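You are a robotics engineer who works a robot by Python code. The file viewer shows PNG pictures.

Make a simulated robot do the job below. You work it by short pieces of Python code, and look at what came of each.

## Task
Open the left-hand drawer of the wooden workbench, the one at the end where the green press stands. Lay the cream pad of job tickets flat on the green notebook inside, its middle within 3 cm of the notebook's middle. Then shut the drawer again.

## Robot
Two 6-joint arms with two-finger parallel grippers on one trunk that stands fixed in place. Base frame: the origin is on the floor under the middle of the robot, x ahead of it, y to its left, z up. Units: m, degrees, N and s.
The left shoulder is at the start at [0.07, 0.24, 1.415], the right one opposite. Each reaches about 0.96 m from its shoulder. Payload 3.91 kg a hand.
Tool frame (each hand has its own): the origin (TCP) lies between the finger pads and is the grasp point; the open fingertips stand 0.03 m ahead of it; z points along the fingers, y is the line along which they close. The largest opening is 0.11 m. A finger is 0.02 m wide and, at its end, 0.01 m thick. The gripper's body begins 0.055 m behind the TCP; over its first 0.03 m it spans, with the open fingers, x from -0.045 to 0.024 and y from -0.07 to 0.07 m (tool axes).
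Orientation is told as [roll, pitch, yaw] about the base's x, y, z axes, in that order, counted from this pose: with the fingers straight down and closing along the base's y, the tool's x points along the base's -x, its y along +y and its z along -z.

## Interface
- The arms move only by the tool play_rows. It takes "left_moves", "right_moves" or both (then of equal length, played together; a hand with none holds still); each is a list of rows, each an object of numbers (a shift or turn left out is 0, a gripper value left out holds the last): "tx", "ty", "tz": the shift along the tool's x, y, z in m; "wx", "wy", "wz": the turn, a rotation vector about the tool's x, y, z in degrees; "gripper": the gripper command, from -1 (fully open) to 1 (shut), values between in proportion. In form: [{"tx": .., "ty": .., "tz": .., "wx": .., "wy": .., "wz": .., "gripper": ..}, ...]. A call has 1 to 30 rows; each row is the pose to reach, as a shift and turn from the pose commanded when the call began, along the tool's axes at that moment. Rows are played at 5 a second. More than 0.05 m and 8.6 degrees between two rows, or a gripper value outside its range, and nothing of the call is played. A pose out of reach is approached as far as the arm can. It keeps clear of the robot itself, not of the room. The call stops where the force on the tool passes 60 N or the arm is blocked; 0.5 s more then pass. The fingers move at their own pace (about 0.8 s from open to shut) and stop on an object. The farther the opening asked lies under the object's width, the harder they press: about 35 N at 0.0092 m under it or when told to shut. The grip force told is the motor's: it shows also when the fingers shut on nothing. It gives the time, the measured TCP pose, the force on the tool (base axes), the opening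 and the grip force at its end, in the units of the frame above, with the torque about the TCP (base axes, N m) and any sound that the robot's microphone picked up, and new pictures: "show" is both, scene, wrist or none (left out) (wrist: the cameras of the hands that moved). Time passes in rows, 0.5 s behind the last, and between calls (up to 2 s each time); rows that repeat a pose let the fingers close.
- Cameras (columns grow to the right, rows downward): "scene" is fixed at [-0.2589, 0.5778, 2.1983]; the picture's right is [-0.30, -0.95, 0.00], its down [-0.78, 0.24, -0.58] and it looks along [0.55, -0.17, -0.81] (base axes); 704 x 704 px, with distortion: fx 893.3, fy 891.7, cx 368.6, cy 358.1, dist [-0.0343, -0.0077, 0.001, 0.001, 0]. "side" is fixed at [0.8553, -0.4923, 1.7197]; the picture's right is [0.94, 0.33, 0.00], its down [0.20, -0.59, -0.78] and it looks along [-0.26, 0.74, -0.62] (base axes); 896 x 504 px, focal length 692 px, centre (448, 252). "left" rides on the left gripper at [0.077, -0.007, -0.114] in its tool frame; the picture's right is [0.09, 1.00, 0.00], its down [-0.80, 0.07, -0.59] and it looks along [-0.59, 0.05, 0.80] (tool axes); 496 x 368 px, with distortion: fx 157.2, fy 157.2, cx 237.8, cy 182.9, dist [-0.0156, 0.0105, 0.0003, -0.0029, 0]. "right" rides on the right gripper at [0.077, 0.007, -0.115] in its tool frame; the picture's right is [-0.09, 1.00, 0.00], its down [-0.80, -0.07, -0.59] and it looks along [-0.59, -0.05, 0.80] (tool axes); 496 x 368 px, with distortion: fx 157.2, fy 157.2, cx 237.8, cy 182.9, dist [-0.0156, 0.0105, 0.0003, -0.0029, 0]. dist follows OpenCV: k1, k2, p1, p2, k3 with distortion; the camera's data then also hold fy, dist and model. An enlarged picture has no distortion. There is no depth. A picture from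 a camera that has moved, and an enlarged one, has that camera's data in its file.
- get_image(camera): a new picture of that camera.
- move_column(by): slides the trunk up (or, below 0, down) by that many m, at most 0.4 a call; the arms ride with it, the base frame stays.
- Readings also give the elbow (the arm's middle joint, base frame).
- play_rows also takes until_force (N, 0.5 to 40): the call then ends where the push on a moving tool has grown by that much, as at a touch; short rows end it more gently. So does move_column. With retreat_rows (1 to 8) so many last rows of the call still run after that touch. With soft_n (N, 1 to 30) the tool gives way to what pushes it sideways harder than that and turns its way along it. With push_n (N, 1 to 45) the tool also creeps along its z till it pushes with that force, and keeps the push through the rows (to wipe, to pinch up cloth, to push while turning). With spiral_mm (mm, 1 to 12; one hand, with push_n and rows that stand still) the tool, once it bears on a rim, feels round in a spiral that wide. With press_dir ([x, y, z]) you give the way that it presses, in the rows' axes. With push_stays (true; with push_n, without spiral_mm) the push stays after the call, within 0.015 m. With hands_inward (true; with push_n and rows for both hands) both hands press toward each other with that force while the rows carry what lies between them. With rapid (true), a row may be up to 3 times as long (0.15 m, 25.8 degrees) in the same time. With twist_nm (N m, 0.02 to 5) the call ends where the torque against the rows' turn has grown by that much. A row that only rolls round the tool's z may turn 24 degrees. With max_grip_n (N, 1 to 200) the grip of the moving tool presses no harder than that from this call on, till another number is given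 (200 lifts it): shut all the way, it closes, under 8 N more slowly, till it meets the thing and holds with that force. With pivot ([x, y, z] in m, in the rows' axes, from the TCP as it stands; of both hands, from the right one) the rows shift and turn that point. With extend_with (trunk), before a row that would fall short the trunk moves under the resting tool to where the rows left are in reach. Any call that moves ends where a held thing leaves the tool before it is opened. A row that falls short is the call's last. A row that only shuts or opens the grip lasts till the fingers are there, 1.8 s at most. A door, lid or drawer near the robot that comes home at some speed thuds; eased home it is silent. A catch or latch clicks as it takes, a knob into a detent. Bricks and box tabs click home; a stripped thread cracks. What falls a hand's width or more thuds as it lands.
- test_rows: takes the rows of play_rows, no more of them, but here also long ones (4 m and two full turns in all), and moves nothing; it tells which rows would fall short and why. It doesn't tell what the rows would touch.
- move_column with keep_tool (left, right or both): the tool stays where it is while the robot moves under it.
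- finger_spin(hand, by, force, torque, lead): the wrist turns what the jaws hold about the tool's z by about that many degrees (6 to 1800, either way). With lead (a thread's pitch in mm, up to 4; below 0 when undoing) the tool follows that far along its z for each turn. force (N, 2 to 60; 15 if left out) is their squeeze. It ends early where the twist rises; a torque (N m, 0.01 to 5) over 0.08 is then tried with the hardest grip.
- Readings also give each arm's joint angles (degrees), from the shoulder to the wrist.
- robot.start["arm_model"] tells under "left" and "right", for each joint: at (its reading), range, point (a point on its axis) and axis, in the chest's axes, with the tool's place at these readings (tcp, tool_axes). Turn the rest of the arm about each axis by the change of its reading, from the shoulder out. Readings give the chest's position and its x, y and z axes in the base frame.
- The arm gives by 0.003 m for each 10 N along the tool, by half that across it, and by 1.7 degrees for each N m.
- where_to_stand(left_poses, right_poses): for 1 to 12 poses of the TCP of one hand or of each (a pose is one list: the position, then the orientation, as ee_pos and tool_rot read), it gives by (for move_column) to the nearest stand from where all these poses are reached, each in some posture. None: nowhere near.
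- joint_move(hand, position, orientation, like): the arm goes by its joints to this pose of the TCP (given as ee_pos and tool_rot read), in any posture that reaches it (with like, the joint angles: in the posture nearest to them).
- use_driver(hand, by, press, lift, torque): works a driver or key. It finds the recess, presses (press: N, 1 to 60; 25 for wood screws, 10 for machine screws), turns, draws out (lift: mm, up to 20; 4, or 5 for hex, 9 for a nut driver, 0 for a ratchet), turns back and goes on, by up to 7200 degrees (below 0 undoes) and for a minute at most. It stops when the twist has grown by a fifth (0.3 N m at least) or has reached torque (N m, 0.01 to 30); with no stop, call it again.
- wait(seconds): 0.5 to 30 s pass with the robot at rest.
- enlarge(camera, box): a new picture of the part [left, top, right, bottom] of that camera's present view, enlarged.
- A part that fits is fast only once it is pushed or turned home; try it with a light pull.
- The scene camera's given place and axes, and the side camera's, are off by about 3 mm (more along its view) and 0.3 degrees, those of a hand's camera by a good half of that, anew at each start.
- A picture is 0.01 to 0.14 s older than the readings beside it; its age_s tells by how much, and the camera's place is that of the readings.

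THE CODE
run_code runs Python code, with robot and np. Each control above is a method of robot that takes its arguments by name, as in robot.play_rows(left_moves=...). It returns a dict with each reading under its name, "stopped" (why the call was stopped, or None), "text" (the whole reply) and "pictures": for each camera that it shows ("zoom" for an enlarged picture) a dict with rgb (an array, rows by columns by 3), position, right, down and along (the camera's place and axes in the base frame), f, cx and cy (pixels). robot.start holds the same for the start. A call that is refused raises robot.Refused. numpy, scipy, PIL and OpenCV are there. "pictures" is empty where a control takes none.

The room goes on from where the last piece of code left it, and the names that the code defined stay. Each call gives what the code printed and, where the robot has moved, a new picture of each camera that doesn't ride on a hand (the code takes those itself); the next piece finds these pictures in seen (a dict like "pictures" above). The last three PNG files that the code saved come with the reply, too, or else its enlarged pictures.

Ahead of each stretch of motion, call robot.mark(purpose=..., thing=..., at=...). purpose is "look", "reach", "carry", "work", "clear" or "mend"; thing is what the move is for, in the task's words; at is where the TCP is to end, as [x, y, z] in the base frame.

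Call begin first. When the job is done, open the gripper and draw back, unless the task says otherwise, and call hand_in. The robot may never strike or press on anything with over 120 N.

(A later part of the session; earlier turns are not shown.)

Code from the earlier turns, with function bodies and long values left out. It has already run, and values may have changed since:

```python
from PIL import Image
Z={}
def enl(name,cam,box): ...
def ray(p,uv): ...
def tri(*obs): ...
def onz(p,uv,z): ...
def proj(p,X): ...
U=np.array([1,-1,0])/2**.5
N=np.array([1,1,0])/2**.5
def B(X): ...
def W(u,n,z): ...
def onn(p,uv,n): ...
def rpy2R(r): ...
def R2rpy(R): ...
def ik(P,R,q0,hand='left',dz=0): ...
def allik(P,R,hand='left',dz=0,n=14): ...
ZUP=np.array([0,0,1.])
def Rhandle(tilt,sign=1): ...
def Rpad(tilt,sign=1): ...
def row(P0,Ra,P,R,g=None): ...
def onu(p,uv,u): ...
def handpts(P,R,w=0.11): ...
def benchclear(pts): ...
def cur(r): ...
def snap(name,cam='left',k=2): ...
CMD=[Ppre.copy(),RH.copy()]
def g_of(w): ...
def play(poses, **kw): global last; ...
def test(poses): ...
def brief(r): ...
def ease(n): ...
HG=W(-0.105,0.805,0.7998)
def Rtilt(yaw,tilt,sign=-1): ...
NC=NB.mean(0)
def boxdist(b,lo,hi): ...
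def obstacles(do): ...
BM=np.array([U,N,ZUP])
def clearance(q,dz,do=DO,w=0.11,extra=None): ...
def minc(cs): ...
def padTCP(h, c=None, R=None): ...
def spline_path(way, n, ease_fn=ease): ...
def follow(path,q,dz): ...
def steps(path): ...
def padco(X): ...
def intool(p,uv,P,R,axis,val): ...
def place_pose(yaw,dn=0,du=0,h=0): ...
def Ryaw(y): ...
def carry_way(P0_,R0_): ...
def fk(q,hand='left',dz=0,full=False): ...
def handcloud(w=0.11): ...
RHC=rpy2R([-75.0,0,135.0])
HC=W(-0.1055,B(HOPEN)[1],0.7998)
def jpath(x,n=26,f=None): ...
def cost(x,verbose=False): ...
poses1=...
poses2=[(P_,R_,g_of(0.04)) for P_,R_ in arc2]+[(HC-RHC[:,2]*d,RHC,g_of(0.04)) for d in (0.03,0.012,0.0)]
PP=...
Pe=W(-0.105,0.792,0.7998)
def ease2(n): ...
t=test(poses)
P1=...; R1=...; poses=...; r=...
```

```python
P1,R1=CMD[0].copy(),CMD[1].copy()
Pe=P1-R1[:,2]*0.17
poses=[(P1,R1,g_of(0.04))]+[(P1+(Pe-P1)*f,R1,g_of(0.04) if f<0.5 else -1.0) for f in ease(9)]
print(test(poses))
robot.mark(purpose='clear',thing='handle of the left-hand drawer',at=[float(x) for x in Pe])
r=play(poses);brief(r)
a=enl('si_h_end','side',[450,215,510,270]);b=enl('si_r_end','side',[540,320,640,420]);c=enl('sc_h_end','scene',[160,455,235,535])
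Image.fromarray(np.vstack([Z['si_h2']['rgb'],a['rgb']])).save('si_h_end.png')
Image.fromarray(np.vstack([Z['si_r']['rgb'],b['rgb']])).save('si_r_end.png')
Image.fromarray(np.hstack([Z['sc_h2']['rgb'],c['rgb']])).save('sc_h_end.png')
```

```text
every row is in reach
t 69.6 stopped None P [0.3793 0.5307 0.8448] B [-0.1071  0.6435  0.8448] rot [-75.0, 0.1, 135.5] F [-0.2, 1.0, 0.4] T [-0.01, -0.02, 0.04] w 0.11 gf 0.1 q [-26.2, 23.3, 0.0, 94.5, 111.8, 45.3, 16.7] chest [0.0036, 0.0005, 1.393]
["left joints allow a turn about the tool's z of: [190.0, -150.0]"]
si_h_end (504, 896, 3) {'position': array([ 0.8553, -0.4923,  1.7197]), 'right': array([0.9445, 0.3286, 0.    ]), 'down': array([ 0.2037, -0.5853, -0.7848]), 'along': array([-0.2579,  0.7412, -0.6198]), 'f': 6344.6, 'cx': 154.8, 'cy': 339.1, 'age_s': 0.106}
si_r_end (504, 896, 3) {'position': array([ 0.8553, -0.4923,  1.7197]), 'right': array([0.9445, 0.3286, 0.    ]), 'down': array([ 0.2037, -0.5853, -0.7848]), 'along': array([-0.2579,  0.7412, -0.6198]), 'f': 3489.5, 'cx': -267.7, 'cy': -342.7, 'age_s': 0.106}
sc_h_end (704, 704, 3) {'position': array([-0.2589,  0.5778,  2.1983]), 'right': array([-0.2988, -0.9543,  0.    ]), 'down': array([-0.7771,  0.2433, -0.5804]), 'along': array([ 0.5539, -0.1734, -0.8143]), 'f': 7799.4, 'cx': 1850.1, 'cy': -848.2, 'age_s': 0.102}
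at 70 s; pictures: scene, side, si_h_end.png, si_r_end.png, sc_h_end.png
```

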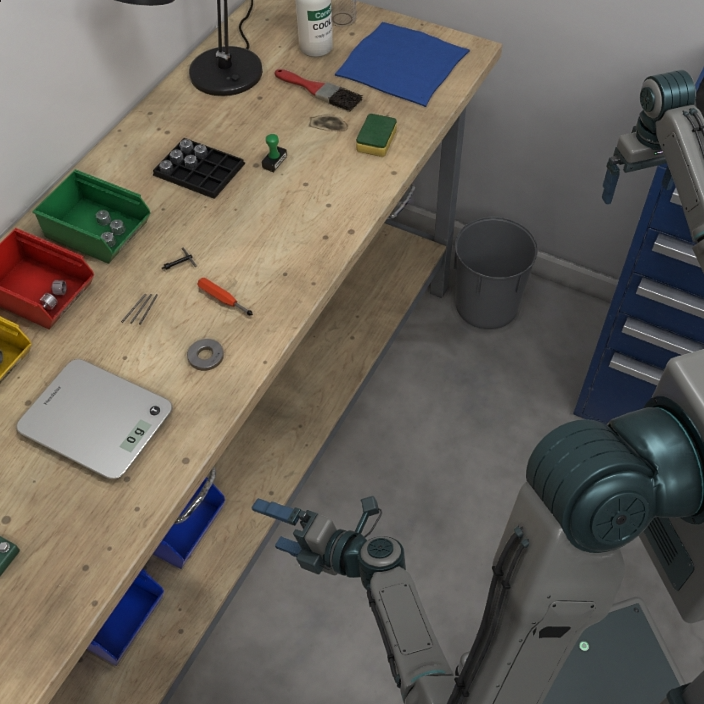

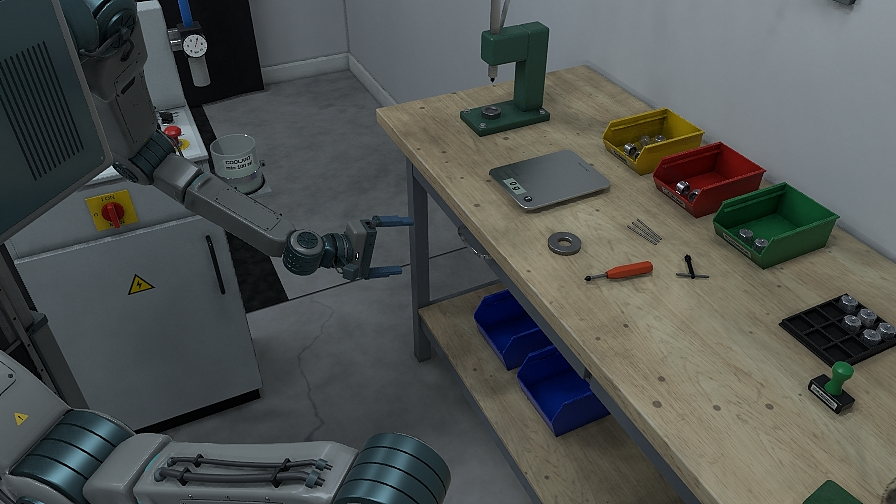

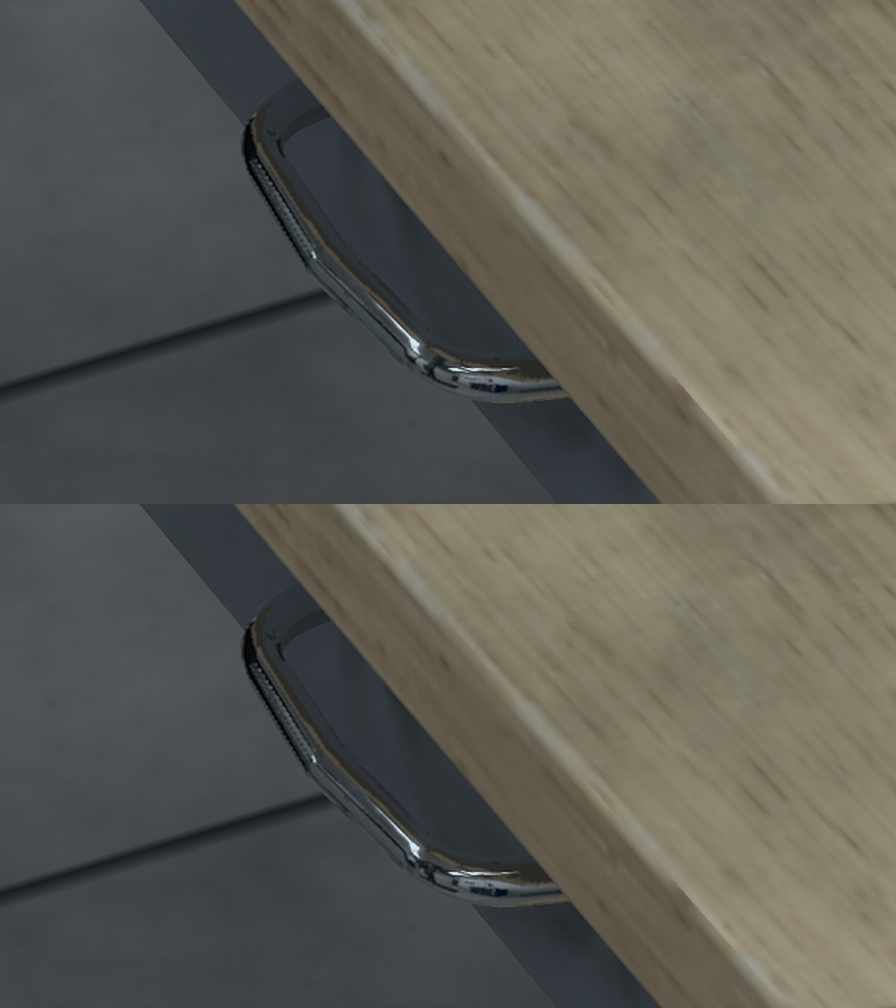

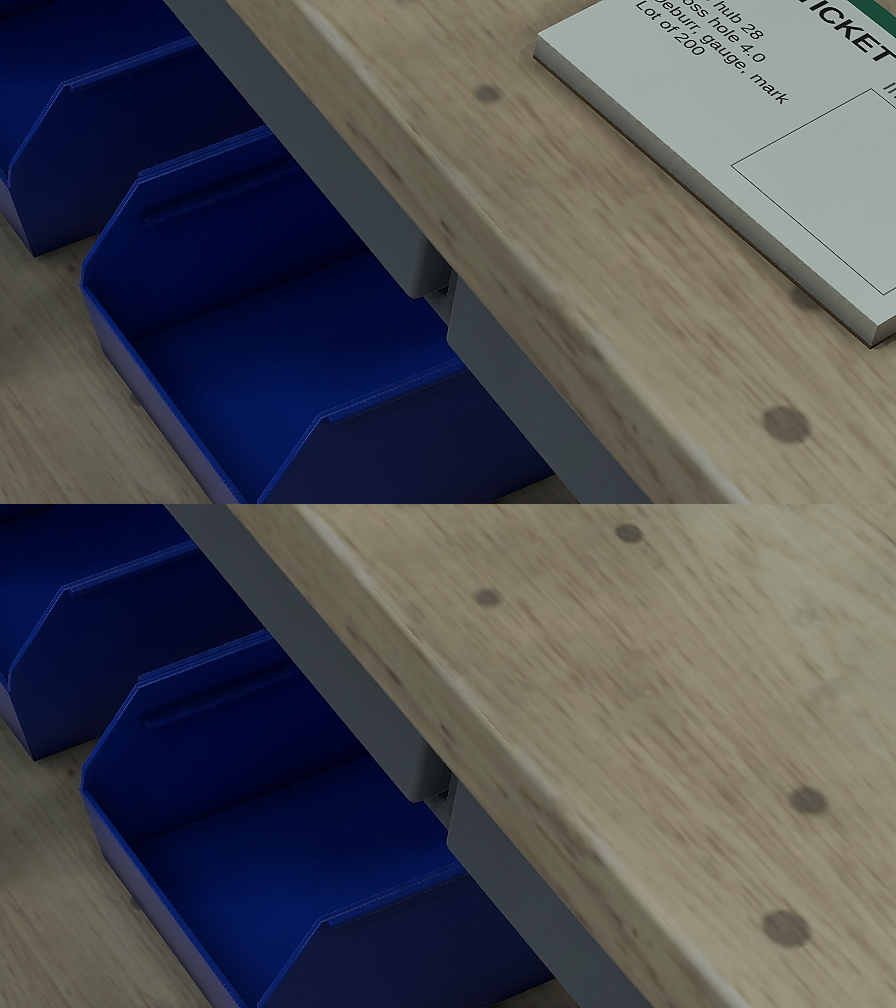

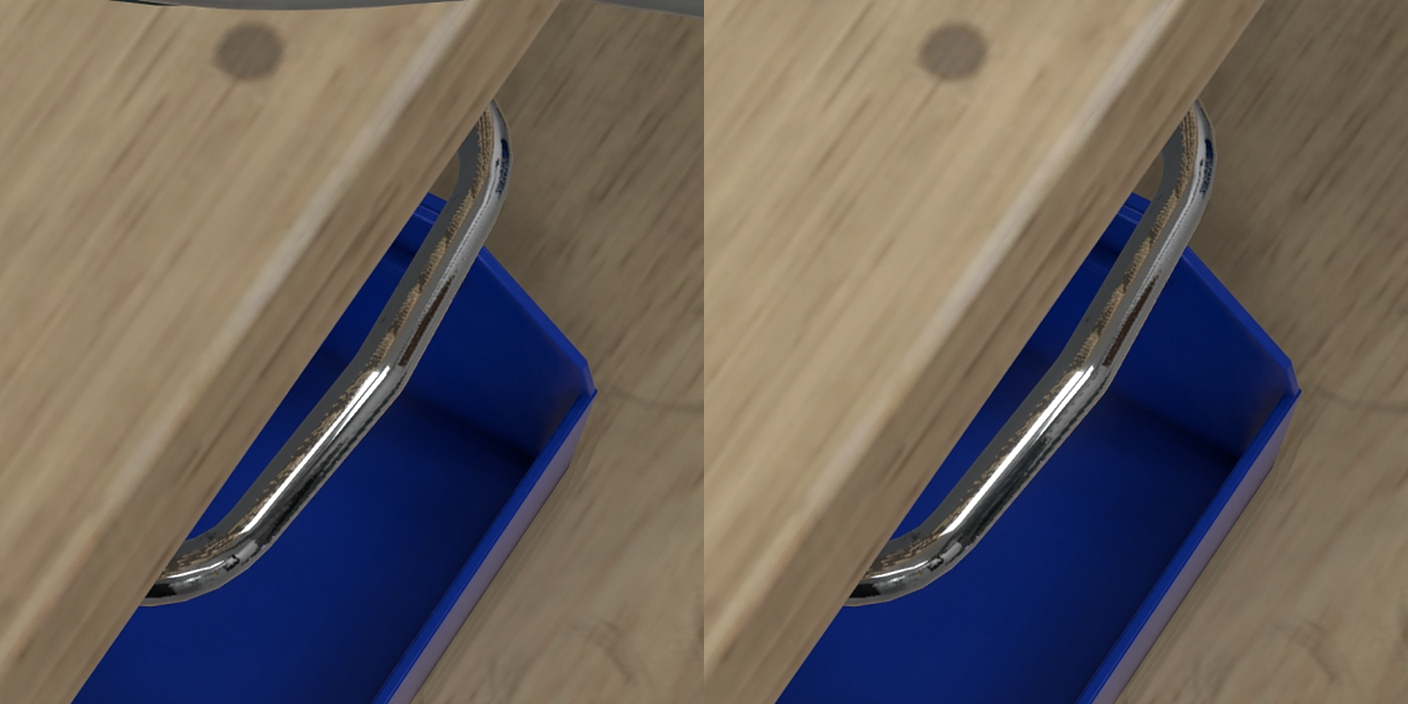

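Request:
hand_in()

```text
Handed in.
```

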